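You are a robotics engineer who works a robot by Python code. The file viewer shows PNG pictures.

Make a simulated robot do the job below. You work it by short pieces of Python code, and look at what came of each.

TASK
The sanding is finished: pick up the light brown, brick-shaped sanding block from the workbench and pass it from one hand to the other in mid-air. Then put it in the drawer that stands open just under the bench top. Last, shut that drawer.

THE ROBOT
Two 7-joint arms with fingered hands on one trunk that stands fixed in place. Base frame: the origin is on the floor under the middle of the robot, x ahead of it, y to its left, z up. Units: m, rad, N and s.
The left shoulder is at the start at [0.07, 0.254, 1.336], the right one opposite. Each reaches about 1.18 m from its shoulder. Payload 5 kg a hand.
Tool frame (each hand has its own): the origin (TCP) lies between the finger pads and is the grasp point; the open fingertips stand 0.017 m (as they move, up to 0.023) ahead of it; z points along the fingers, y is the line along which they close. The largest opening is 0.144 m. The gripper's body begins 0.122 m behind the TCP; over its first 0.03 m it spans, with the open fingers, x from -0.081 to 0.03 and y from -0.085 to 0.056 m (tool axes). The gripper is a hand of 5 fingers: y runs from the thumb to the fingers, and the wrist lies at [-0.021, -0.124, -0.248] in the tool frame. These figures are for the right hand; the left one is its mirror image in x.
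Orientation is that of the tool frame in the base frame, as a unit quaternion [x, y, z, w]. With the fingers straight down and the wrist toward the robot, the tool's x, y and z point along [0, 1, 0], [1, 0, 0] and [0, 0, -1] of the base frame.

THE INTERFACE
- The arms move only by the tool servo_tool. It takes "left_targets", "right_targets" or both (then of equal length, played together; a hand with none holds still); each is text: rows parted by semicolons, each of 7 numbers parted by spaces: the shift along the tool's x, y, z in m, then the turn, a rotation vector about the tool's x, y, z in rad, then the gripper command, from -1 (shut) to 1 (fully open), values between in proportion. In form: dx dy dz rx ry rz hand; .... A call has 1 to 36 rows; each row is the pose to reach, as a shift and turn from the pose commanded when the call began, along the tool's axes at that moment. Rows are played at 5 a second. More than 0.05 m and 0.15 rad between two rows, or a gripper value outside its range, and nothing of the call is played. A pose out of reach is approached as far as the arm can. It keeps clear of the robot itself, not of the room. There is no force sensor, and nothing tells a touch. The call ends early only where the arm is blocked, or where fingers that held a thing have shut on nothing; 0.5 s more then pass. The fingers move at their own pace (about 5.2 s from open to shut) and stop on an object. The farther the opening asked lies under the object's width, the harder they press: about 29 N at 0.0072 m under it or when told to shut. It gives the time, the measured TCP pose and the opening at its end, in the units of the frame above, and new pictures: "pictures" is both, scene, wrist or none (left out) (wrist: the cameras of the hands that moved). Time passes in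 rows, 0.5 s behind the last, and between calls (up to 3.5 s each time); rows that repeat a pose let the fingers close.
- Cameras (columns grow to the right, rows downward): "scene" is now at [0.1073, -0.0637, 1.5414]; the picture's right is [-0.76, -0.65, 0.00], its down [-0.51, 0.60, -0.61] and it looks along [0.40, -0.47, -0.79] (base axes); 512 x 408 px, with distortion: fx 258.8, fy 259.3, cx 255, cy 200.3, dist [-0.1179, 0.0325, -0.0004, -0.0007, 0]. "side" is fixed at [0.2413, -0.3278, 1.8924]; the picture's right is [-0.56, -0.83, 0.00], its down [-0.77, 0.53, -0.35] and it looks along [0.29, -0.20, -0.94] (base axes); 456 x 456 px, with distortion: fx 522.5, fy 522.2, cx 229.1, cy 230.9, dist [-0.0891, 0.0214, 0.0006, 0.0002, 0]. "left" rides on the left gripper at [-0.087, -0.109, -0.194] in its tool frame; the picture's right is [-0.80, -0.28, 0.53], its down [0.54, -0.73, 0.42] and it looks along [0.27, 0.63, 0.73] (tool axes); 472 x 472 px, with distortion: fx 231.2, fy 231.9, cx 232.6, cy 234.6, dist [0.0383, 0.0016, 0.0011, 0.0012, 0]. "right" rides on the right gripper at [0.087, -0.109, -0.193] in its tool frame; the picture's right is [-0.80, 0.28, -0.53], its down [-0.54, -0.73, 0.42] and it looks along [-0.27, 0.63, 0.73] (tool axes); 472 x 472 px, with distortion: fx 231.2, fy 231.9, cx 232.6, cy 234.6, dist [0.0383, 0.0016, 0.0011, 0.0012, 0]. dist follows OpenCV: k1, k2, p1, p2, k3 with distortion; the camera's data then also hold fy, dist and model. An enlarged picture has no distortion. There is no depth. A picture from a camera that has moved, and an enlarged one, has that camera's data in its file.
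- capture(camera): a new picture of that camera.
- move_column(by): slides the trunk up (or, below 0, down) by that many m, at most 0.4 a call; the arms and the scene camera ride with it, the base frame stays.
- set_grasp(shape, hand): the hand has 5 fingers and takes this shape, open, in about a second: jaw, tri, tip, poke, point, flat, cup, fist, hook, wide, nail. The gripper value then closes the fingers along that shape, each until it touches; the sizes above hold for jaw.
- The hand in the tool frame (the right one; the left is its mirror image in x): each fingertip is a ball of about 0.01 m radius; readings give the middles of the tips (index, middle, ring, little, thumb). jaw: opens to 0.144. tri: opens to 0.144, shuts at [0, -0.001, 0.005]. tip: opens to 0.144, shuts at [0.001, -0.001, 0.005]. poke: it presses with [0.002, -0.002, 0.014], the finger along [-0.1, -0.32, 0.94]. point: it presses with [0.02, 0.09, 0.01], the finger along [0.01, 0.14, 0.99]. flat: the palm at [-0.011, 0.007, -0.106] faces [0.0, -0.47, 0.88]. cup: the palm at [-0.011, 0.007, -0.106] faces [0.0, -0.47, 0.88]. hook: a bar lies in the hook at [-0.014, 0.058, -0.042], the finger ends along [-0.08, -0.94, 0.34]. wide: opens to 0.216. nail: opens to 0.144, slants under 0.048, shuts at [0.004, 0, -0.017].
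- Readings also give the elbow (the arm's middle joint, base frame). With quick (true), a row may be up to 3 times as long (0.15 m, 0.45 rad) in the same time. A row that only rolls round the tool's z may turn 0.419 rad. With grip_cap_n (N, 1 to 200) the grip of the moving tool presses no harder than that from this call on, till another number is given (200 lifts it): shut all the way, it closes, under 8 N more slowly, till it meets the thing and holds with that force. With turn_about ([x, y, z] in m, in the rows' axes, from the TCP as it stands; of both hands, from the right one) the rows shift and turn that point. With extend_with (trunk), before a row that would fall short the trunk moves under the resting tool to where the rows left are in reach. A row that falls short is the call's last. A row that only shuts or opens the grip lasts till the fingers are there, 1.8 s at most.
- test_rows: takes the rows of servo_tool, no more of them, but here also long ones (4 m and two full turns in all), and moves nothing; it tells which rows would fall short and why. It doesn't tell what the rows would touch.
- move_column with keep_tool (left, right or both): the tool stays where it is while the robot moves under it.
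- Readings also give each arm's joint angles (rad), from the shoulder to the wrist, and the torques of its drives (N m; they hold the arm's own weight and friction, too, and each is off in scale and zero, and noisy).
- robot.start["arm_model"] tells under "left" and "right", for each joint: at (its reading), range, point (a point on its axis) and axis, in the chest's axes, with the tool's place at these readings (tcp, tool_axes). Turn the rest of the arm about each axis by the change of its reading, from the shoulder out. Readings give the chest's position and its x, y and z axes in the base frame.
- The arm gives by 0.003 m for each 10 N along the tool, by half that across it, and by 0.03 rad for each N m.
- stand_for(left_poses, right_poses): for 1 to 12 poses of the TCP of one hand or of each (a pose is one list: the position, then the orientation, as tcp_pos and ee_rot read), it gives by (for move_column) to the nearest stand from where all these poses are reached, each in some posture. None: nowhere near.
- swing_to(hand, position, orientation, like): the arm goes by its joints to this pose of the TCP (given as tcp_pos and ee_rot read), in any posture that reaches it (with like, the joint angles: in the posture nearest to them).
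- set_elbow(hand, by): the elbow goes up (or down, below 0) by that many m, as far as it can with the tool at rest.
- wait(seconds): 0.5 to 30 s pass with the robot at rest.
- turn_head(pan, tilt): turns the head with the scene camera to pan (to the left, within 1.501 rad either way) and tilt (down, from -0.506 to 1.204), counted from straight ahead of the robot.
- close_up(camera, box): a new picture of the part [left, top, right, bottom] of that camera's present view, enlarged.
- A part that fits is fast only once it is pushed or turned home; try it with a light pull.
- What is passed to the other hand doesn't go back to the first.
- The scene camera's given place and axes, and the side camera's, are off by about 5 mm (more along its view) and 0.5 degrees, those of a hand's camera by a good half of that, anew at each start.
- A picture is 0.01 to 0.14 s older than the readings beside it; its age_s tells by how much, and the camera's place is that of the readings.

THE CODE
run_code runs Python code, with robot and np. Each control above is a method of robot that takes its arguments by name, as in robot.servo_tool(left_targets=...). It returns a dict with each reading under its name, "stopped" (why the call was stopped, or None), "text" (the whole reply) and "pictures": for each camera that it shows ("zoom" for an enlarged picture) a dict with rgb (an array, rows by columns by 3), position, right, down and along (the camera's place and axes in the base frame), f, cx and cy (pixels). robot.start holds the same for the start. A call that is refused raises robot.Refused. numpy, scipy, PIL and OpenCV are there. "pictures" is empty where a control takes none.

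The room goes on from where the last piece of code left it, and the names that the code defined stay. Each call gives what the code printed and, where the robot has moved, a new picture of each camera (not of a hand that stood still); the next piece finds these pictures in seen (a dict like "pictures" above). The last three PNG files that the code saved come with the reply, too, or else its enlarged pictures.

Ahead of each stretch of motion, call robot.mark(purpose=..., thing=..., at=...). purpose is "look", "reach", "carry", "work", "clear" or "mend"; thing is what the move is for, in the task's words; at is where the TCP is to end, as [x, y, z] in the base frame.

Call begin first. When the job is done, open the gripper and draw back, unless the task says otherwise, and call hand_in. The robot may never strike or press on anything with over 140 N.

Request:
begin()

```text
The code runs in /workdir/runs/start0.
t: 0.0
left_tcp_pos: [0.8336, -0.0962, 1.1875]
left_ee_rot: [0.707, 0.707, 0.0, -0.001]
left_width: 0.1436
left_shape: jaw
left_fingertips: [[-0.0089, 0.0807, 0.0054], [0.0167, 0.0818, 0.0057], [0.0388, 0.0831, 0.0003], [0.0603, 0.0804, -0.0256], [0.0005, -0.0829, 0.003]]
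left_joint angles: [1.08, -0.148, -0.562, 1.457, 0.117, -1.897, 0.611]
left_joint torques: [45.28, -6.53, 8.41, 12.63, -1.0, 2.2, 0.26]
left_elbow: [0.487, 0.1663, 1.146]
right_tcp_pos: [0.4545, -0.6912, 1.144]
right_ee_rot: [0.707, 0.707, 0.0, -0.001]
right_width: 0.1439
right_shape: jaw
right_fingertips: [[0.0091, 0.0806, 0.005], [-0.0151, 0.082, 0.0062], [-0.0392, 0.0831, 0.0], [-0.0604, 0.0803, -0.026], [-0.0001, -0.0823, 0.0023]]
right_joint angles: [0.101, 2.51, -0.929, 2.059, 0.4, 0.298, 1.693]
right_joint torques: [10.86, 32.41, 11.51, -9.45, 0.75, -0.32, 0.16]
right_elbow: [0.055, -0.5523, 1.6969]
trunk travel left (down, up): [-0.433, 0.507]
chest position: [0.007, -0.0044, 1.3342]
chest axes: [[1.0, 0.0, -0.0047], [0.0, 1.0, 0.0032], [0.0047, -0.0032, 1.0]]
head pan, tilt: [-0.864, 0.908]
at 0 s; pictures: scene, right, left, side
```

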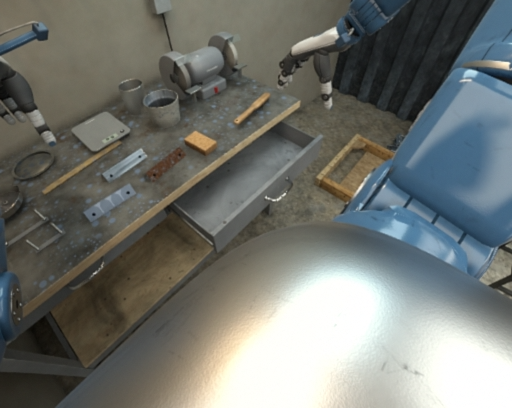

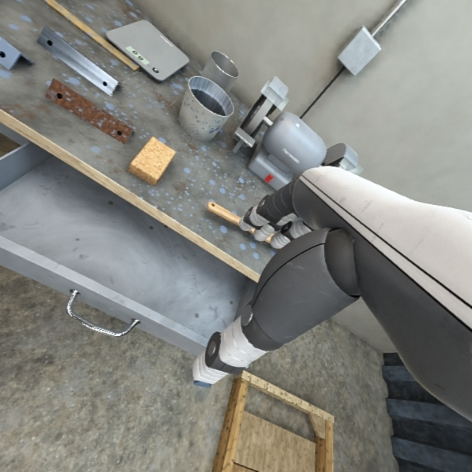

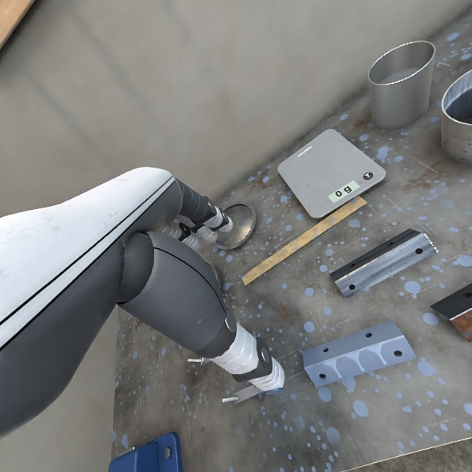

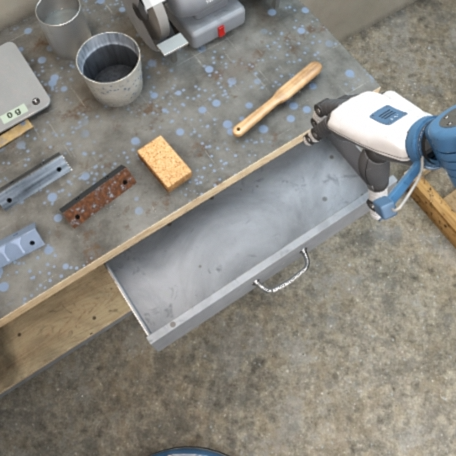

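```python
import cv2, json
from PIL import Image
S=robot.start
print(S.keys())
for k,p in S['pictures'].items():
    print(k,{a:b for a,b in p.items() if a!='rgb'})
print(S['arm_model'])
for k in ['scene','side','right']:
    im=Image.fromarray(S['pictures'][k]['rgb']); im.resize((im.width*2,im.height*2),Image.LANCZOS).save(k+'.png')
```

```text
dict_keys(['stopped', 'text', 't', 'left_tcp_pos', 'left_ee_rot', 'left_width', 'left_shape', 'left_fingertips', 'left_joint angles', 'left_joint torques', 'left_elbow', 'right_tcp_pos', 'right_ee_rot', 'right_width', 'right_shape', 'right_fingertips', 'right_joint angles', 'right_joint torques', 'right_elbow', 'trunk travel left (down, up)', 'chest position', 'chest axes', 'head pan, tilt', 'pictures', 'arm_model'])
scene {'position': array([ 0.1073, -0.0637,  1.5414]), 'right': array([-0.7608, -0.649 ,  0.0015]), 'down': array([-0.5146,  0.6018, -0.6108]), 'along': array([ 0.3955, -0.4655, -0.7918]), 'f': 258.8, 'cx': 255.0, 'cy': 200.3, 'fy': 259.3, 'dist': array([-0.1179,  0.0325, -0.0004, -0.0007,  0.    ]), 'model': 'radial', 'age_s': 0.019}
right {'position': array([ 0.3462, -0.6035,  1.3367]), 'right': array([ 0.2839, -0.7963,  0.5341]), 'down': array([-0.7259, -0.5424, -0.4229]), 'along': array([ 0.6265, -0.2676, -0.732 ]), 'f': 231.2, 'cx': 232.6, 'cy': 234.6, 'fy': 231.9, 'dist': array([0.0383, 0.0016, 0.0011, 0.0012, 0.    ]), 'model': 'radial', 'age_s': 0.036}
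left {'position': array([ 0.7245, -0.1828,  1.382 ]), 'right': array([-0.2843, -0.7957, -0.5348]), 'down': array([-0.7272,  0.5425, -0.4205]), 'along': array([ 0.6247,  0.2694, -0.7329]), 'f': 231.2, 'cx': 232.6, 'cy': 234.6, 'fy': 231.9, 'dist': array([0.0383, 0.0016, 0.0011, 0.0012, 0.    ]), 'model': 'radial', 'age_s': 0.036}
side {'position': array([ 0.2413, -0.3278,  1.8924]), 'right': array([-0.5629, -0.8265,  0.    ]), 'down': array([-0.7747,  0.5277, -0.3484]), 'along': array([ 0.2879, -0.1961, -0.9374]), 'f': 522.5, 'cx': 229.1, 'cy': 230.9, 'fy': 522.2, 'dist': array([-0.0891,  0.0214,  0.0006,  0.0002,  0.    ]), 'model': 'radial', 'age_s': 0.016}
{'left': {'at': [1.08106, -0.14888, -0.56287, 1.45752, 0.11676, -1.89752, 0.61017], 'range': [[-1.15192, 2.96706], [-0.40143, 2.56563], [-2.56563, 2.56563], [0.03491, 2.51327], [-2.86234, 2.86234], [-2.00713, 2.00713], [-3.00197, 3.00197]], 'point': [[0.0638, 0.1759, 0.0002], [0.0638, 0.2579, -0.0001], [0.1866, 0.2369, -0.0648], [0.4846, 0.1694, -0.188], [0.5721, 0.0917, -0.1064], [0.6958, -0.0665, 0.1079], [0.7293, -0.0667, 0.0643]], 'axis': [[0.0, -1.0, 0.0032], [0.4663, 0.0028, 0.8846], [-0.8748, 0.1498, 0.4607], [-0.3598, -0.8377, -0.4109], [-0.4212, 0.5388, -0.7296], [-0.4544, -0.8215, -0.3443], [-0.6082, 0.0037, 0.7938]], 'slides': [False, False, False, False, False, False, False], 'tcp': [0.8221, -0.089, -0.1392], 'tool_axes': [[-0.0005, 1.0, -0.0051], [1.0, 0.0006, 0.008], [0.008, -0.0051, -1.0]]}, 'right': {'at': [0.1014, 2.50978, -0.92869, 2.06001, 0.4002, 0.29793, 1.69367], 'range': [[-1.15192, 2.96706], [-0.40143, 2.56563], [-2.56563, 2.56563], [0.03491, 2.51327], [-2.86234, 2.86234], [-2.00713, 2.00713], [-3.00197, 3.00197]], 'point': [[0.0638, -0.1675, 0.0013], [0.0638, -0.2495, 0.0015], [0.0518, -0.332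, 0.1145], [0.0465, -0.5475, 0.3637], [0.1388, -0.6172, 0.2803], [0.318, -0.704, 0.0643], [0.3514, -0.7042, 0.0207]], 'axis': [[0.0, -1.0, 0.0032], [-0.9944, -0.0003, -0.1058], [-0.0854, -0.588, 0.8043], [0.759, 0.4846, 0.4349], [0.6099, -0.2953, -0.7354], [0.7878, 0.1254, 0.603], [0.6083, -0.0043, -0.7937]], 'slides': [False, False, False, False, False, False, False], 'tcp': [0.4443, -0.684, -0.183], 'tool_axes': [[0.0003, 1.0, -0.0053], [1.0, -0.0003, 0.0081], [0.0081, -0.0053, -1.0]]}}
at 0 s; pictures: scene.png, side.png, right.png
```

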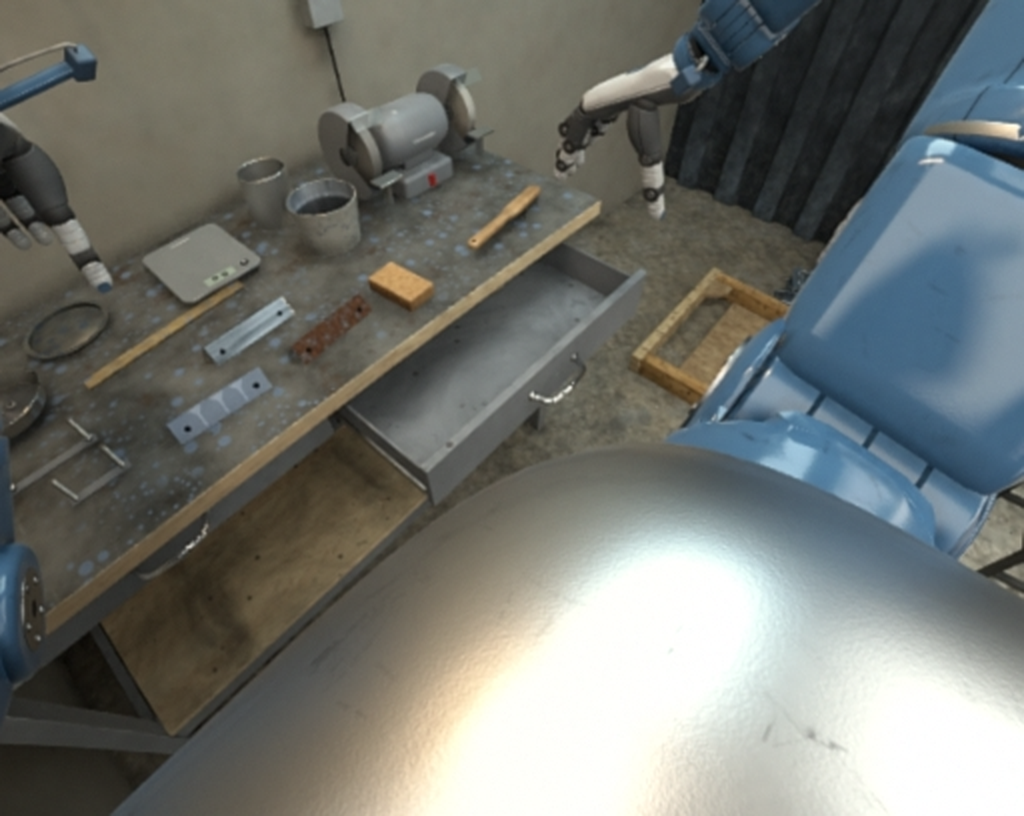

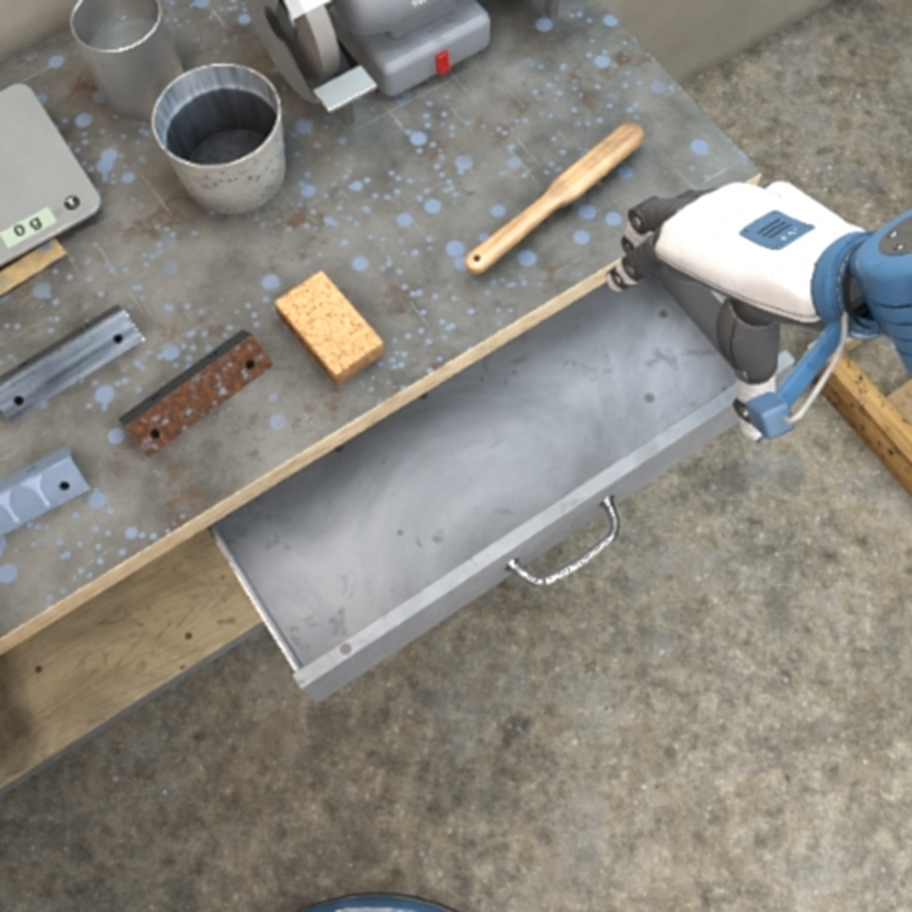

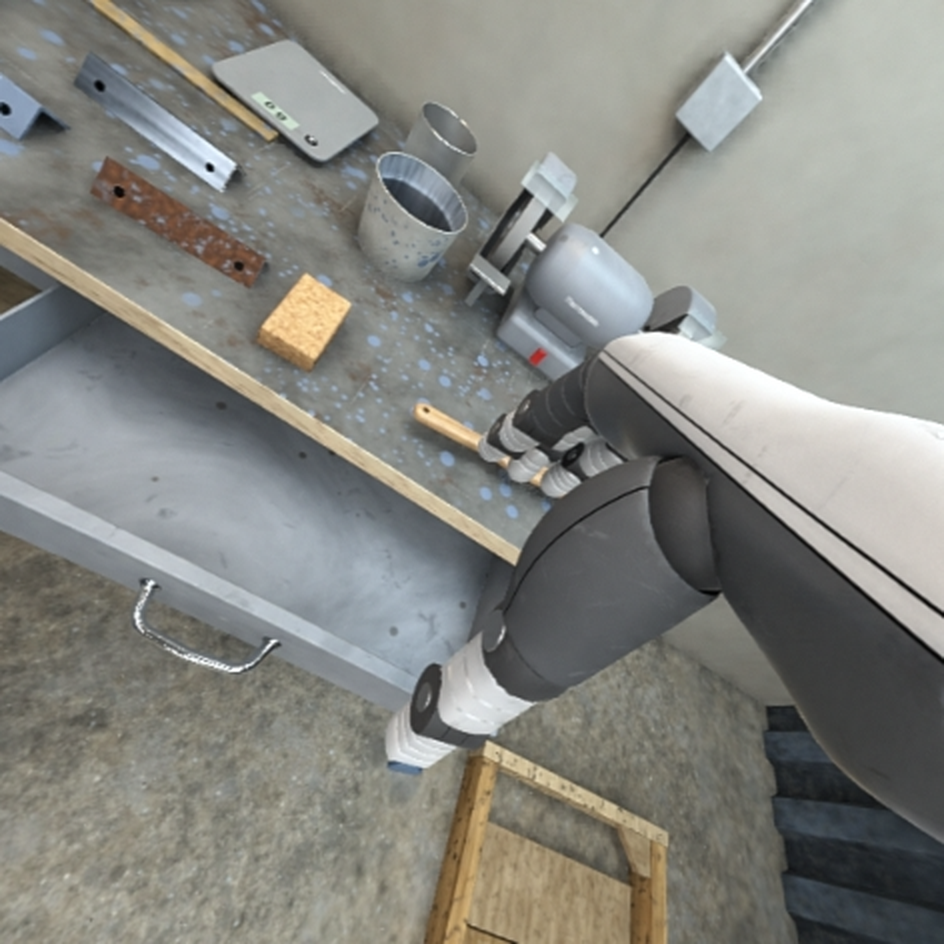

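```python
Z={}
def zoom(name,cam,box):
    r=robot.close_up(camera=cam,box=box)
    p=r['pictures']['zoom']; Z[name]=p
    Image.fromarray(p['rgb']).save(name+'.png')
    print(name,p['rgb'].shape,{a:b for a,b in p.items() if a!='rgb'})
    return p
zoom('b_side','side',[125,124,205,204])
zoom('b_right','right',[112,121,192,201])
zoom('b_scene','scene',[160,102,245,182]);
```

```text
b_side (456, 456, 3) {'position': array([ 0.2413, -0.3278,  1.8924]), 'right': array([-0.5629, -0.8265,  0.    ]), 'down': array([-0.7747,  0.5277, -0.3484]), 'along': array([ 0.2879, -0.1961, -0.9374]), 'f': 2945.9, 'cx': 591.5, 'cy': 607.9, 'age_s': 0.016}
b_right (472, 472, 3) {'position': array([ 0.3462, -0.6035,  1.3367]), 'right': array([ 0.2839, -0.7963,  0.5341]), 'down': array([-0.7259, -0.5424, -0.4229]), 'along': array([ 0.6265, -0.2676, -0.732 ]), 'f': 1377.8, 'cx': 712.1, 'cy': 669.6, 'age_s': 0.036}
b_scene (410, 512, 3) {'position': array([ 0.1073, -0.0637,  1.5414]), 'right': array([-0.7608, -0.649 ,  0.0015]), 'down': array([-0.5146,  0.6018, -0.6108]), 'along': array([ 0.3955, -0.4655, -0.7918]), 'f': 1277.2, 'cx': 522.6, 'cy': 499.5, 'age_s': 0.019}
at 0 s; pictures: b_side.png, b_right.png, b_scene.png
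```

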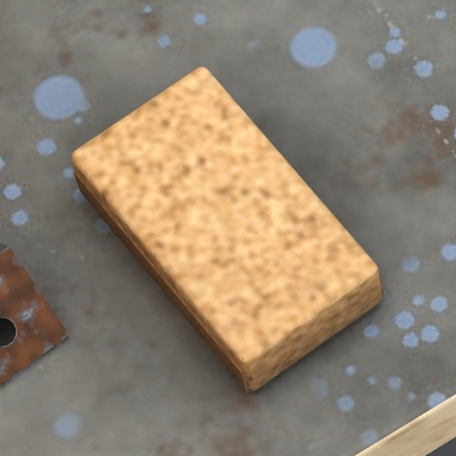

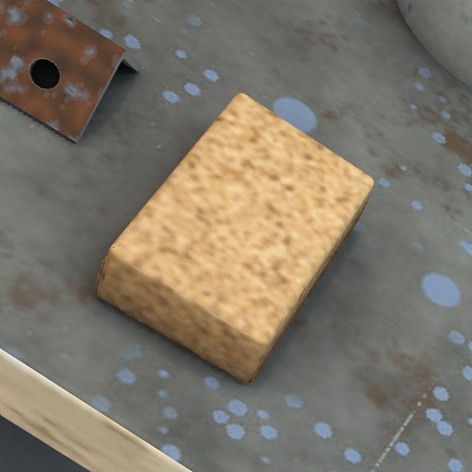

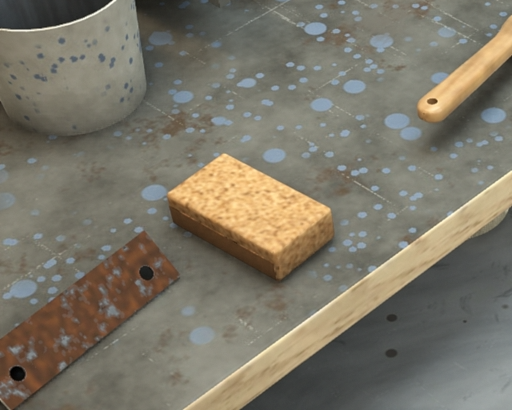

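```python
from scipy.spatial.transform import Rotation as Rot
np.set_printoptions(precision=4,suppress=True,linewidth=150)
def ray(p,uv):
    fy=p.get('fy',p['f'])
    if 'dist' in p and p['dist'] is not None:
        K=np.array([[p['f'],0,p['cx']],[0,fy,p['cy']],[0,0,1]])
        x,y=cv2.undistortPointsIter(np.array([[uv]],float),K,np.array(p['dist']),None,None,(3,100,1e-9))[0,0]
    else:
        x,y=(uv[0]-p['cx'])/p['f'],(uv[1]-p['cy'])/fy
    d=np.array(p['right'])*x+np.array(p['down'])*y+np.array(p['along'])
    return np.array(p['position']),d/np.linalg.norm(d)
def tri(*obs):
    A=np.zeros((3,3));b=np.zeros(3);rs=[ray(p,uv) for p,uv in obs]
    for o,d in rs:
        M=np.eye(3)-np.outer(d,d);A+=M;b+=M@o
    X=np.linalg.solve(A,b)
    return X,[round(float(np.linalg.norm(np.cross(X-o,d))),4) for o,d in rs]
def onz(p,uv,z):
    o,d=ray(p,uv);return o+d*(z-o[2])/d[2]
def proj(p,X):
    X=np.atleast_2d(X)-p['position']
    c=np.stack([X@p['right'],X@p['down'],X@p['along']],1)
    K=np.array([[p['f'],0,p['cx']],[0,p.get('fy',p['f']),p['cy']],[0,0,1]])
    return cv2.projectPoints(c,np.zeros(3),np.zeros(3),K,np.array(p.get('dist',np.zeros(5)),float))[0][:,0]
s,r_,c=Z['b_side'],Z['b_right'],Z['b_scene']
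pts={'farL':((72,154),(242,92),(167,193)),'farR':((204,66),(375,180),(224,153)),'nearR':((379,268),(268,346),(331,208)),'nearL':((247,365),(109,249),(276,256)),
'nearRb':((382,299),(250,384),(333,237)),'nearLb':((251,392),(96,294),(279,281)),'spot':((313,47),(441,289),(274,155)),'hole':((1,332),(45,74),(147,273))}
for k,(a,b,d) in pts.items():
    print(k,*tri((s,a),(r_,b),(c,d)), tri((s,a),(r_,b))[0],tri((r_,b),(c,d))[0])
zoom('d_side','side',[90,100,410,420])
zoom('d_right','right',[0,120,270,390])
zoom('d_scene','scene',[155,110,335,260]);
```

```text
farL [ 0.7999 -0.4731  0.9291] [0.0057, 0.0061, 0.0023] [ 0.7942 -0.4745  0.9357] [ 0.8087 -0.4747  0.9249]
farR [ 0.8034 -0.5324  0.9301] [0.0054, 0.0062, 0.0028] [ 0.7955 -0.5333  0.9395] [ 0.8128 -0.5345  0.9252]
nearR [ 0.6972 -0.5417  0.9276] [0.006, 0.0065, 0.0023] [ 0.6906 -0.5422  0.9375] [ 0.7054 -0.5441  0.9228]
nearL [ 0.6922 -0.481   0.926 ] [0.0062, 0.0075, 0.0025] [ 0.6861 -0.4824  0.9363] [ 0.6999 -0.4823  0.9219]
nearRb [ 0.6995 -0.5416  0.8994] [0.0066, 0.0074, 0.0026] [ 0.6915 -0.5421  0.9124] [ 0.7086 -0.5439  0.8938]
nearLb [ 0.6942 -0.4809  0.8998] [0.0064, 0.007, 0.002] [ 0.6889 -0.4822  0.9084] [ 0.7019 -0.4824  0.8955]
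spot [ 0.8021 -0.5772  0.9034] [0.0053, 0.0063, 0.0028] [ 0.7929 -0.5771  0.9152] [ 0.8118 -0.5799  0.8977]
hole [ 0.7607 -0.4163  0.9121] [0.0061, 0.0063, 0.0017] [ 0.7569 -0.4178  0.9169] [ 0.7683 -0.4175  0.9085]
d_side (456, 456, 3) {'position': array([ 0.2413, -0.3278,  1.8924]), 'right': array([-0.5629, -0.8265,  0.    ]), 'down': array([-0.7747,  0.5277, -0.3484]), 'along': array([ 0.2879, -0.1961, -0.9374]), 'f': 729.8, 'cx': 197.7, 'cy': 185.9, 'age_s': 0.016}
d_right (472, 472, 3) {'position': array([ 0.3462, -0.6035,  1.3367]), 'right': array([ 0.2839, -0.7963,  0.5341]), 'down': array([-0.7259, -0.5424, -0.4229]), 'along': array([ 0.6265, -0.2676, -0.732 ]), 'f': 411.6, 'cx': 402.8, 'cy': 201.5, 'age_s': 0.036}
d_scene (410, 512, 3) {'position': array([ 0.1073, -0.0637,  1.5414]), 'right': array([-0.7608, -0.649 ,  0.0015]), 'down': array([-0.5146,  0.6018, -0.6108]), 'along': array([ 0.3955, -0.4655, -0.7918]), 'f': 688.6, 'cx': 283.7, 'cy': 247.2, 'age_s': 0.019}
at 0 s; pictures: d_side.png, d_right.png, d_scene.png
```

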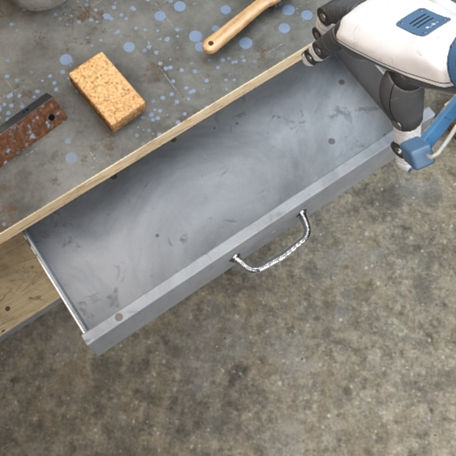

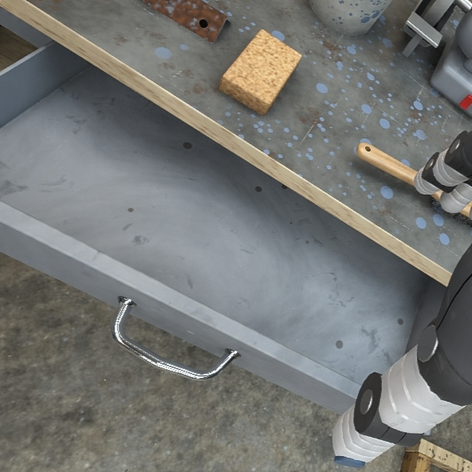

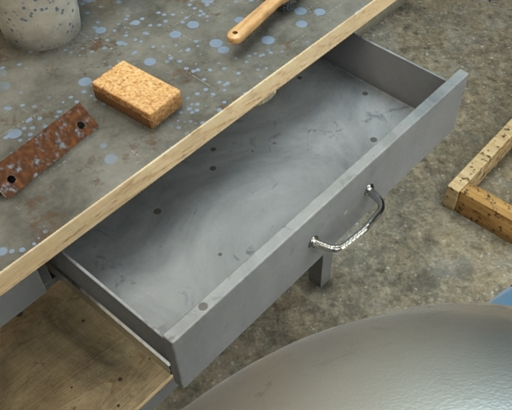

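```python
def zq(name,cam,box):
    r=robot.close_up(camera=cam,box=box); Z[name]=r['pictures']['zoom']; return Z[name]
tiles={'side':[],'scene':[],'right':[],'left':[]}
for cam,boxes in {'side':[[x,y,x+130,y+130] for x in (0,120,240) for y in (0,110,220)],
                  'scene':[[x,y,x+100,y+80] for x in (0,75,150,225) for y in (60,125,190,250)],
                  'right':[[x,y,x+110,y+110] for x in (0,90,180) for y in (0,90,180)],
                  'left':[[x,y,x+150,y+150] for x in (100,210,322) for y in (60,190,322)]}.items():
    for b in boxes: tiles[cam].append(zq('t',cam,b))
def ortho(tl,z,x0=0.6,x1=1.2,y0=-1.0,y1=0.2,res=0.001,pose=None):
    xs=np.arange(x1,x0,-res);ys=np.arange(y1,y0,-res)
    X,Y=np.meshgrid(xs,ys,indexing='ij');P=np.stack([X,Y,np.full_like(X,z)],-1)
    out=np.zeros(X.shape+(3,),np.uint8);best=np.zeros(X.shape)
    for p in tl:
        q=pose or p
        D=P-q['position'];zc=D@q['along'];u=p['f']*(D@q['right'])/zc+p['cx'];v=p['f']*(D@q['down'])/zc+p['cy']
        h,w=p['rgb'].shape[:2];m=np.minimum(np.minimum(u,w-1-u),np.minimum(v,h-1-v));m[zc<0]=-1
        im=cv2.remap(p['rgb'],u.astype(np.float32),v.astype(np.float32),cv2.INTER_LINEAR)
        k=m>best;out[k]=im[k];best[k]=m[k]
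    return out
O={c:ortho(t,0.90) for c,t in tiles.items()}
Image.fromarray(np.vstack([O['side'],O['scene']])).save('o1.png')
Image.fromarray(np.vstack([O['right'],O['left']])).save('o2.png')
```

```text
at 0 s; pictures: o1.png, o2.png
```

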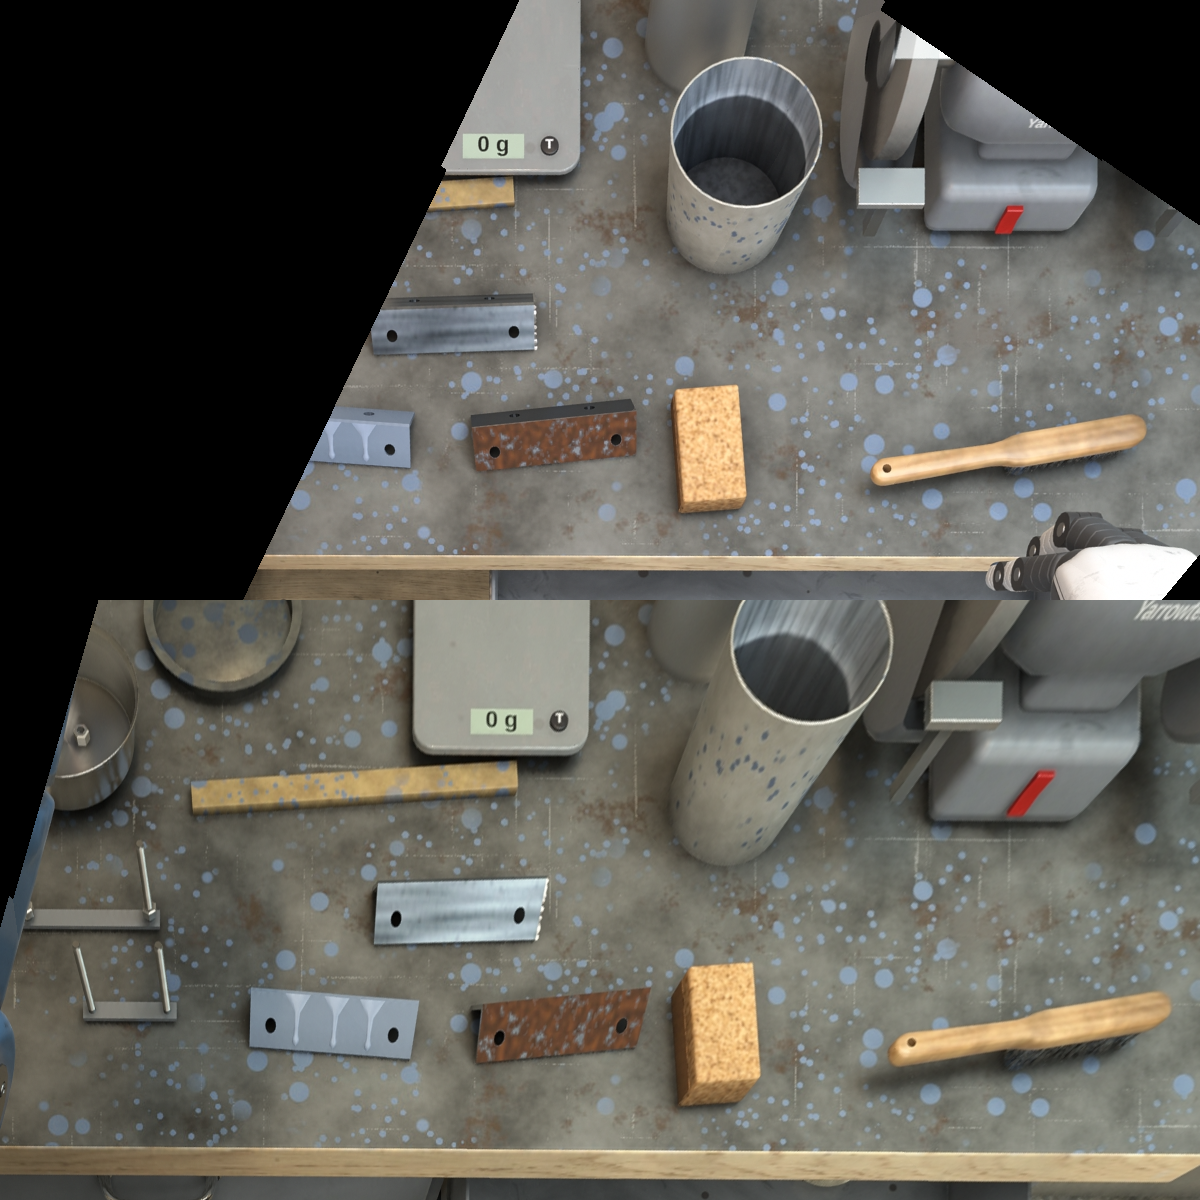

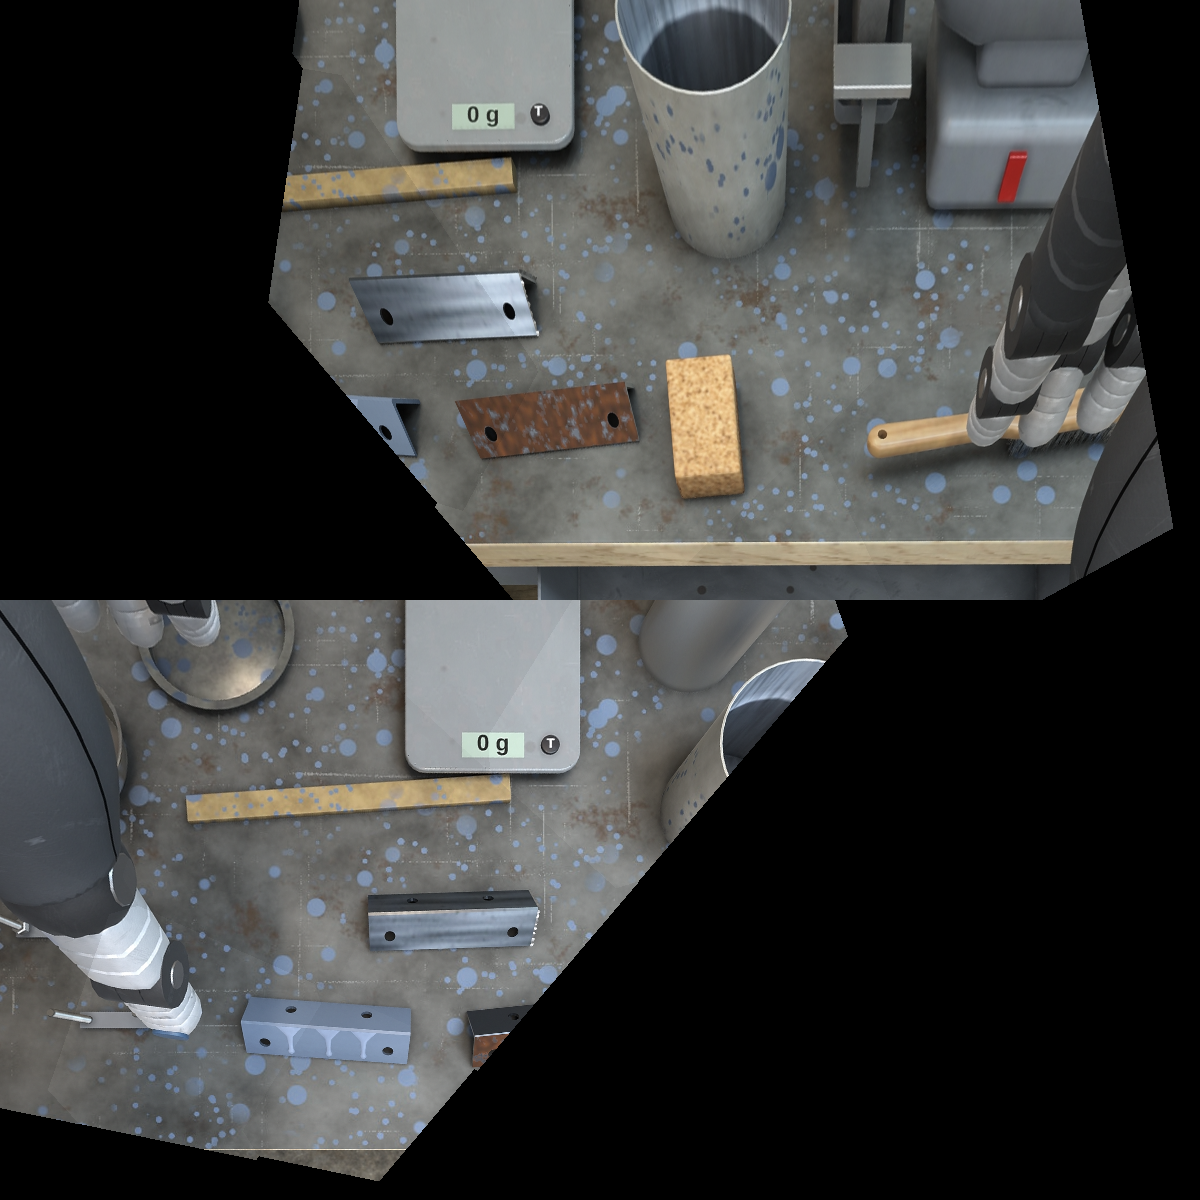

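```python
from scipy.optimize import least_squares
def blue(im):
    f=im.astype(np.float32);b=f[...,2]-f[...,0]+0.3*(f[...,2]);return cv2.GaussianBlur(b,(0,0),1.2)
Bm={c:blue(o) for c,o in O.items()}
# seeds in the scene ortho (col,row)
seeds=[(611,36),(619,143),(470,220),(471,372),(553,370),(777,394),(849,375),(885,377),(923,290),(874,437),(932,492),(996,506),(1040,507),(1145,233),(822,200),(320,301),(286,360),(300,491),(408,474),(352,139),(382,51),(396,248),(174,118),(606,504),(1171,321),(290,270),(330,346),(765,481),(840,310),(420,527)]
off={'scene':(0,0),'side':(0,8),'right':(4,-7),'left':(-4,8)}
obs=[]
for i,(u,v) in enumerate(seeds):
    T=Bm['scene'][v-15:v+16,u-15:u+16]
    for c in O:
        uu,vv=u+off[c][0],v+off[c][1];w=26
        if vv-w<0 or uu+w>=1200: continue
        if (O[c][vv-16:vv+16,uu-16:uu+16].sum(-1)==0).any(): continue
        m=cv2.matchTemplate(Bm[c][vv-w:vv+w+1,uu-w:uu+w+1],T,cv2.TM_CCOEFF_NORMED)
        j,k=np.unravel_index(m.argmax(),m.shape)
        if m.max()<0.8 or not(0<j<m.shape[0]-1 and 0<k<m.shape[1]-1): continue
        dj=0.5*(m[j-1,k]-m[j+1,k])/(m[j-1,k]-2*m[j,k]+m[j+1,k]);dk=0.5*(m[j,k-1]-m[j,k+1])/(m[j,k-1]-2*m[j,k]+m[j,k+1])
        obs.append((i,c,np.array([1.2-(vv-w+15+j+dj)*.001,0.2-(uu-w+15+k+dk)*.001,0.9])))
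cams=list(O);print({c:sum(o[1]==c for o in obs) for c in cams})
C0={c:S['pictures'][c]['position'] for c in cams}
rays=[(i,c,(P-C0[c])/np.linalg.norm(P-C0[c])) for i,c,P in obs]
free=[[('side',ray(s,a)[1]),('right',ray(r_,b)[1]),('scene',ray(Z['b_scene'],d)[1])] for a,b,d in pts.values()]
dp={'hL':((236,258),(126,301),(313,241)),'hR':((302,213),(233,353),(369,188)),'fl1':((157,236),(131,210),(220,254)),'fl2':((332,141),(339,344),(373,140)),'fl3':((341,82),(401,321),(365,93))}
free+=[[('side',ray(Z['d_side'],a)[1]),('right',ray(Z['d_right'],b)[1]),('scene',ray(Z['d_scene'],d)[1])] for a,b,d in dp.values()]
n=len(seeds)
def res(x):
    cp=x[:24].reshape(4,6);z=x[24];P=x[25:25+2*n].reshape(n,2);F=x[25+2*n:].reshape(-1,3);out=[]
    Rm={c:Rot.from_rotvec(cp[k,3:]).as_matrix() for k,c in enumerate(cams)};T={c:C0[c]+cp[k,:3] for k,c in enumerate(cams)}
    for k,c in enumerate(cams):
        f=1 if c in('side','scene') else 0.55
        out+=[cp[k,:3]/(0.004*f),cp[k,3:]/(0.006*f)]
    for i,c,d in rays:
        e=np.r_[P[i],z]-T[c];out.append((e/np.linalg.norm(e)-Rm[c]@d)/0.0006)
    for X,ff in zip(F,free):
        for c,d in ff:
            e=X-T[c];out.append((e/np.linalg.norm(e)-Rm[c]@d)/0.002)
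    return np.concatenate(out)
x0=np.r_[np.zeros(24),0.9,np.array([[1.2-v*.001,0.2-u*.001] for u,v in seeds]).ravel(),np.tile([0.7,-0.5,0.9],len(free))]
sol=least_squares(res,x0);x=sol.x
print(sol.cost,len(sol.fun));print(cams);print(x[:24].reshape(4,6));cov=np.linalg.inv(sol.jac.T@sol.jac);print('bench z',x[24],np.sqrt(cov[24,24]),np.sqrt(np.diag(cov))[25+2*n:25+2*n+3])
for k,X in zip(list(pts)+list(dp),x[25+2*n:].reshape(-1,3)):print(k,X)
CP={c:x[6*k:6*k+6] for k,c in enumerate(cams)}
def axes(p): return np.stack([p['right'],p['down'],p['along']],1)
CORR={c:(axes(S['pictures'][c]).T@CP[c][:3],axes(S['pictures'][c]).T@CP[c][3:]) for c in cams}
def fix(p,c):
    q=dict(p);A=axes(p);q['position']=p['position']+A@CORR[c][0];A=A@Rot.from_rotvec(CORR[c][1]).as_matrix()
    q['right'],q['down'],q['along']=A.T;return q
zoom('e_side','side',[95,250,205,360]);zoom('e_scene','scene',[160,190,240,254]);zoom('f_scene','scene',[245,110,335,210]);
```

```text
{'side': 20, 'scene': 30, 'right': 20, 'left': 14}
13.157942105445098 393
['side', 'scene', 'right', 'left']
[[ 0.0035 -0.0003 -0.0025  0.0004 -0.0043  0.0036]
 [ 0.0021 -0.002   0.0014 -0.0011  0.0058  0.007 ]
 [-0.0048  0.0014  0.0004  0.0064  0.0048 -0.0004]
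 [ 0.0032 -0.0007 -0.     -0.0018 -0.0028  0.0019]]
bench z 0.8957149601598506 0.0026566035095704965 [0.0034 0.002  0.0036]
farL [ 0.8048 -0.4704  0.9242]
farR [ 0.8096 -0.5304  0.9239]
nearR [ 0.7013 -0.5398  0.9229]
nearL [ 0.6953 -0.4782  0.9236]
nearRb [ 0.7036 -0.5395  0.895 ]
nearLb [ 0.6969 -0.4782  0.897 ]
spot [ 0.809  -0.5757  0.8961]
hole [ 0.7636 -0.4132  0.9091]
hL [ 0.4564 -0.5369  0.7965]
hR [ 0.4567 -0.6661  0.797 ]
fl1 [ 0.5695 -0.4636  0.7406]
fl2 [ 0.5434 -0.8041  0.7397]
fl3 [ 0.6248 -0.8895  0.7411]
e_side (456, 456, 3) {'position': array([ 0.2413, -0.3278,  1.8924]), 'right': array([-0.5629, -0.8265,  0.    ]), 'down': array([-0.7747,  0.5277, -0.3484]), 'along': array([ 0.2879, -0.1961, -0.9374]), 'f': 2135.8, 'cx': 554.3, 'cy': -78.0, 'age_s': 0.016}
e_scene (410, 512, 3) {'position': array([ 0.1073, -0.0637,  1.5414]), 'right': array([-0.7608, -0.649 ,  0.0015]), 'down': array([-0.5146,  0.6018, -0.6108]), 'along': array([ 0.3955, -0.4655, -0.7918]), 'f': 1617.8, 'cx': 606.0, 'cy': 66.1, 'age_s': 0.019}
f_scene (410, 512, 3) {'position': array([ 0.1073, -0.0637,  1.5414]), 'right': array([-0.7608, -0.649 ,  0.0015]), 'down': array([-0.5146,  0.6018, -0.6108]), 'along': array([ 0.3955, -0.4655, -0.7918]), 'f': 1035.8, 'cx': 111.7, 'cy': 370.1, 'age_s': 0.019}
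at 0 s; pictures: e_side.png, e_scene.png, f_scene.png
```

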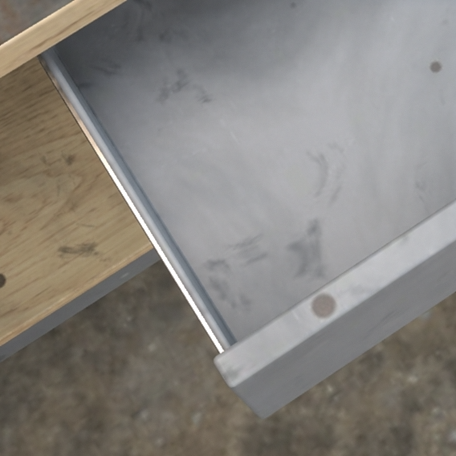

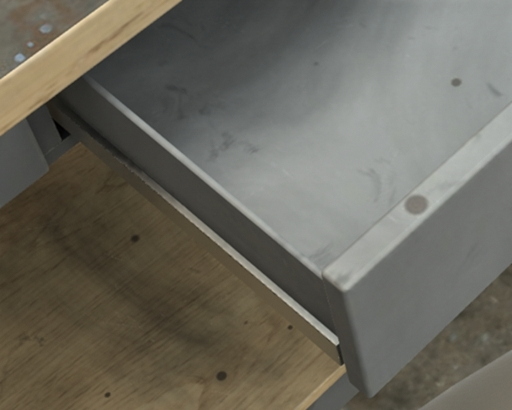

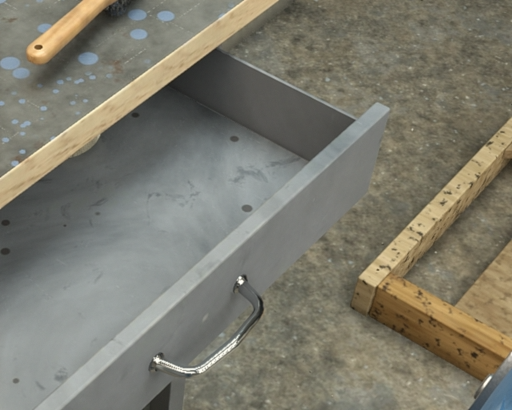

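```python
F={k:fix(p,k.split('_')[1]) for k,p in Z.items() if '_' in k}
def onx(p,uv,x):
    o,d=ray(p,uv);return o+d*(x-o[0])/d[0]
for k,a,b in [('dot',(323,305),(416,205)),('front top L',(232,388),(343,291)),('front inner L',(214,360),(323,273)),('front bot L',(262,419),(366,399)),('floor',(435,67),(456,82))]:
    print(k,*tri((F['e_side'],a),(F['e_scene'],b)))
zt=0.85
for z in (0.84,0.85,0.86):
    print(z,'front top R',onz(F['f_scene'],(390,109),z),onz(F['f_scene'],(377,103),z),'right cam edge',onz(F['d_right'],(0,201),z),onz(F['d_right'],(0,222),z),onz(F['d_right'],(358,385),z))
print('bench edge',onz(F['b_right'],(0,349),.8957),onz(F['b_side'],(456,395),.8957),onz(F['b_scene'],(185,409),.8957))
print('bench under',onx(F['b_right'],(0,416),.65))
print('other drawer bottom corner',onz(F['e_scene'],(49,168),0.735),onz(F['e_scene'],(49,168),0.74))
print('handle',tri((F['d_side'],(280,259)),(F['d_right'],(160,365)),(F['d_scene'],(360,233))))
print('thing',onz(F['f_scene'],(88,150),0.74),onz(F['f_scene'],(88,150),0.78))
zoom('g_scene','scene',[225,135,270,171]);zoom('h_scene','scene',[0,180,190,332]);zoom('i_side','side',[290,70,456,236]);
```

```text
dot [ 0.4674 -0.3395  0.8515] [0.0002, 0.0002]
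front top L [ 0.4587 -0.2817  0.851 ] [0.0005, 0.0005]
front inner L [ 0.4744 -0.2819  0.8504] [0.0003, 0.0003]
front bot L [ 0.4605 -0.281   0.7315] [0.0008, 0.0008]
floor [ 0.5691 -0.4631  0.7419] [0.0002, 0.0002]
0.84 front top R [ 0.4646 -0.9354  0.84  ] [ 0.4804 -0.9348  0.84  ] right cam edge [ 0.4778 -0.3957  0.84  ] [ 0.461  -0.4099  0.84  ] [ 0.4765 -0.8128  0.84  ]
0.85 front top R [ 0.4595 -0.923   0.85  ] [ 0.4751 -0.9224  0.85  ] right cam edge [ 0.475  -0.3998  0.85  ] [ 0.4586 -0.4138  0.85  ] [ 0.4737 -0.8086  0.85  ]
0.86 front top R [ 0.4545 -0.9106  0.86  ] [ 0.4698 -0.9101  0.86  ] right cam edge [ 0.4723 -0.404   0.86  ] [ 0.4562 -0.4176  0.86  ] [ 0.471  -0.8044  0.86  ]
bench edge [ 0.6536 -0.4685  0.8957] [ 0.6535 -0.5405  0.8957] [ 0.6523 -0.3521  0.8957]
bench under [ 0.65   -0.4757  0.865 ]
other drawer bottom corner [ 0.7114 -0.26    0.735 ] [ 0.7076 -0.2588  0.74  ]
handle (array([ 0.4194, -0.601 ,  0.78  ]), [0.0039, 0.0045, 0.0037])
thing [ 0.7407 -0.7611  0.74  ] [ 0.7092 -0.7265  0.78  ]
g_scene (410, 512, 3) {'position': array([ 0.1073, -0.0637,  1.5414]), 'right': array([-0.7608, -0.649 ,  0.0015]), 'down': array([-0.5146,  0.6018, -0.6108]), 'along': array([ 0.3955, -0.4655, -0.7918]), 'f': 2905.6, 'cx': 340.9, 'cy': 738.2, 'age_s': 0.019}
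h_scene (410, 512, 3) {'position': array([ 0.1073, -0.0637,  1.5414]), 'right': array([-0.7608, -0.649 ,  0.0015]), 'down': array([-0.5146,  0.6018, -0.6108]), 'along': array([ 0.3955, -0.4655, -0.7918]), 'f': 606.1, 'cx': 665.3, 'cy': 58.8, 'age_s': 0.019}
i_side (456, 456, 3) {'position': array([ 0.2413, -0.3278,  1.8924]), 'right': array([-0.5629, -0.8265,  0.    ]), 'down': array([-0.7747,  0.5277, -0.3484]), 'along': array([ 0.2879, -0.1961, -0.9374]), 'f': 1387.4, 'cx': -161.9, 'cy': 440.4, 'age_s': 0.016}
at 0 s; pictures: g_scene.png, h_scene.png, i_side.png
```

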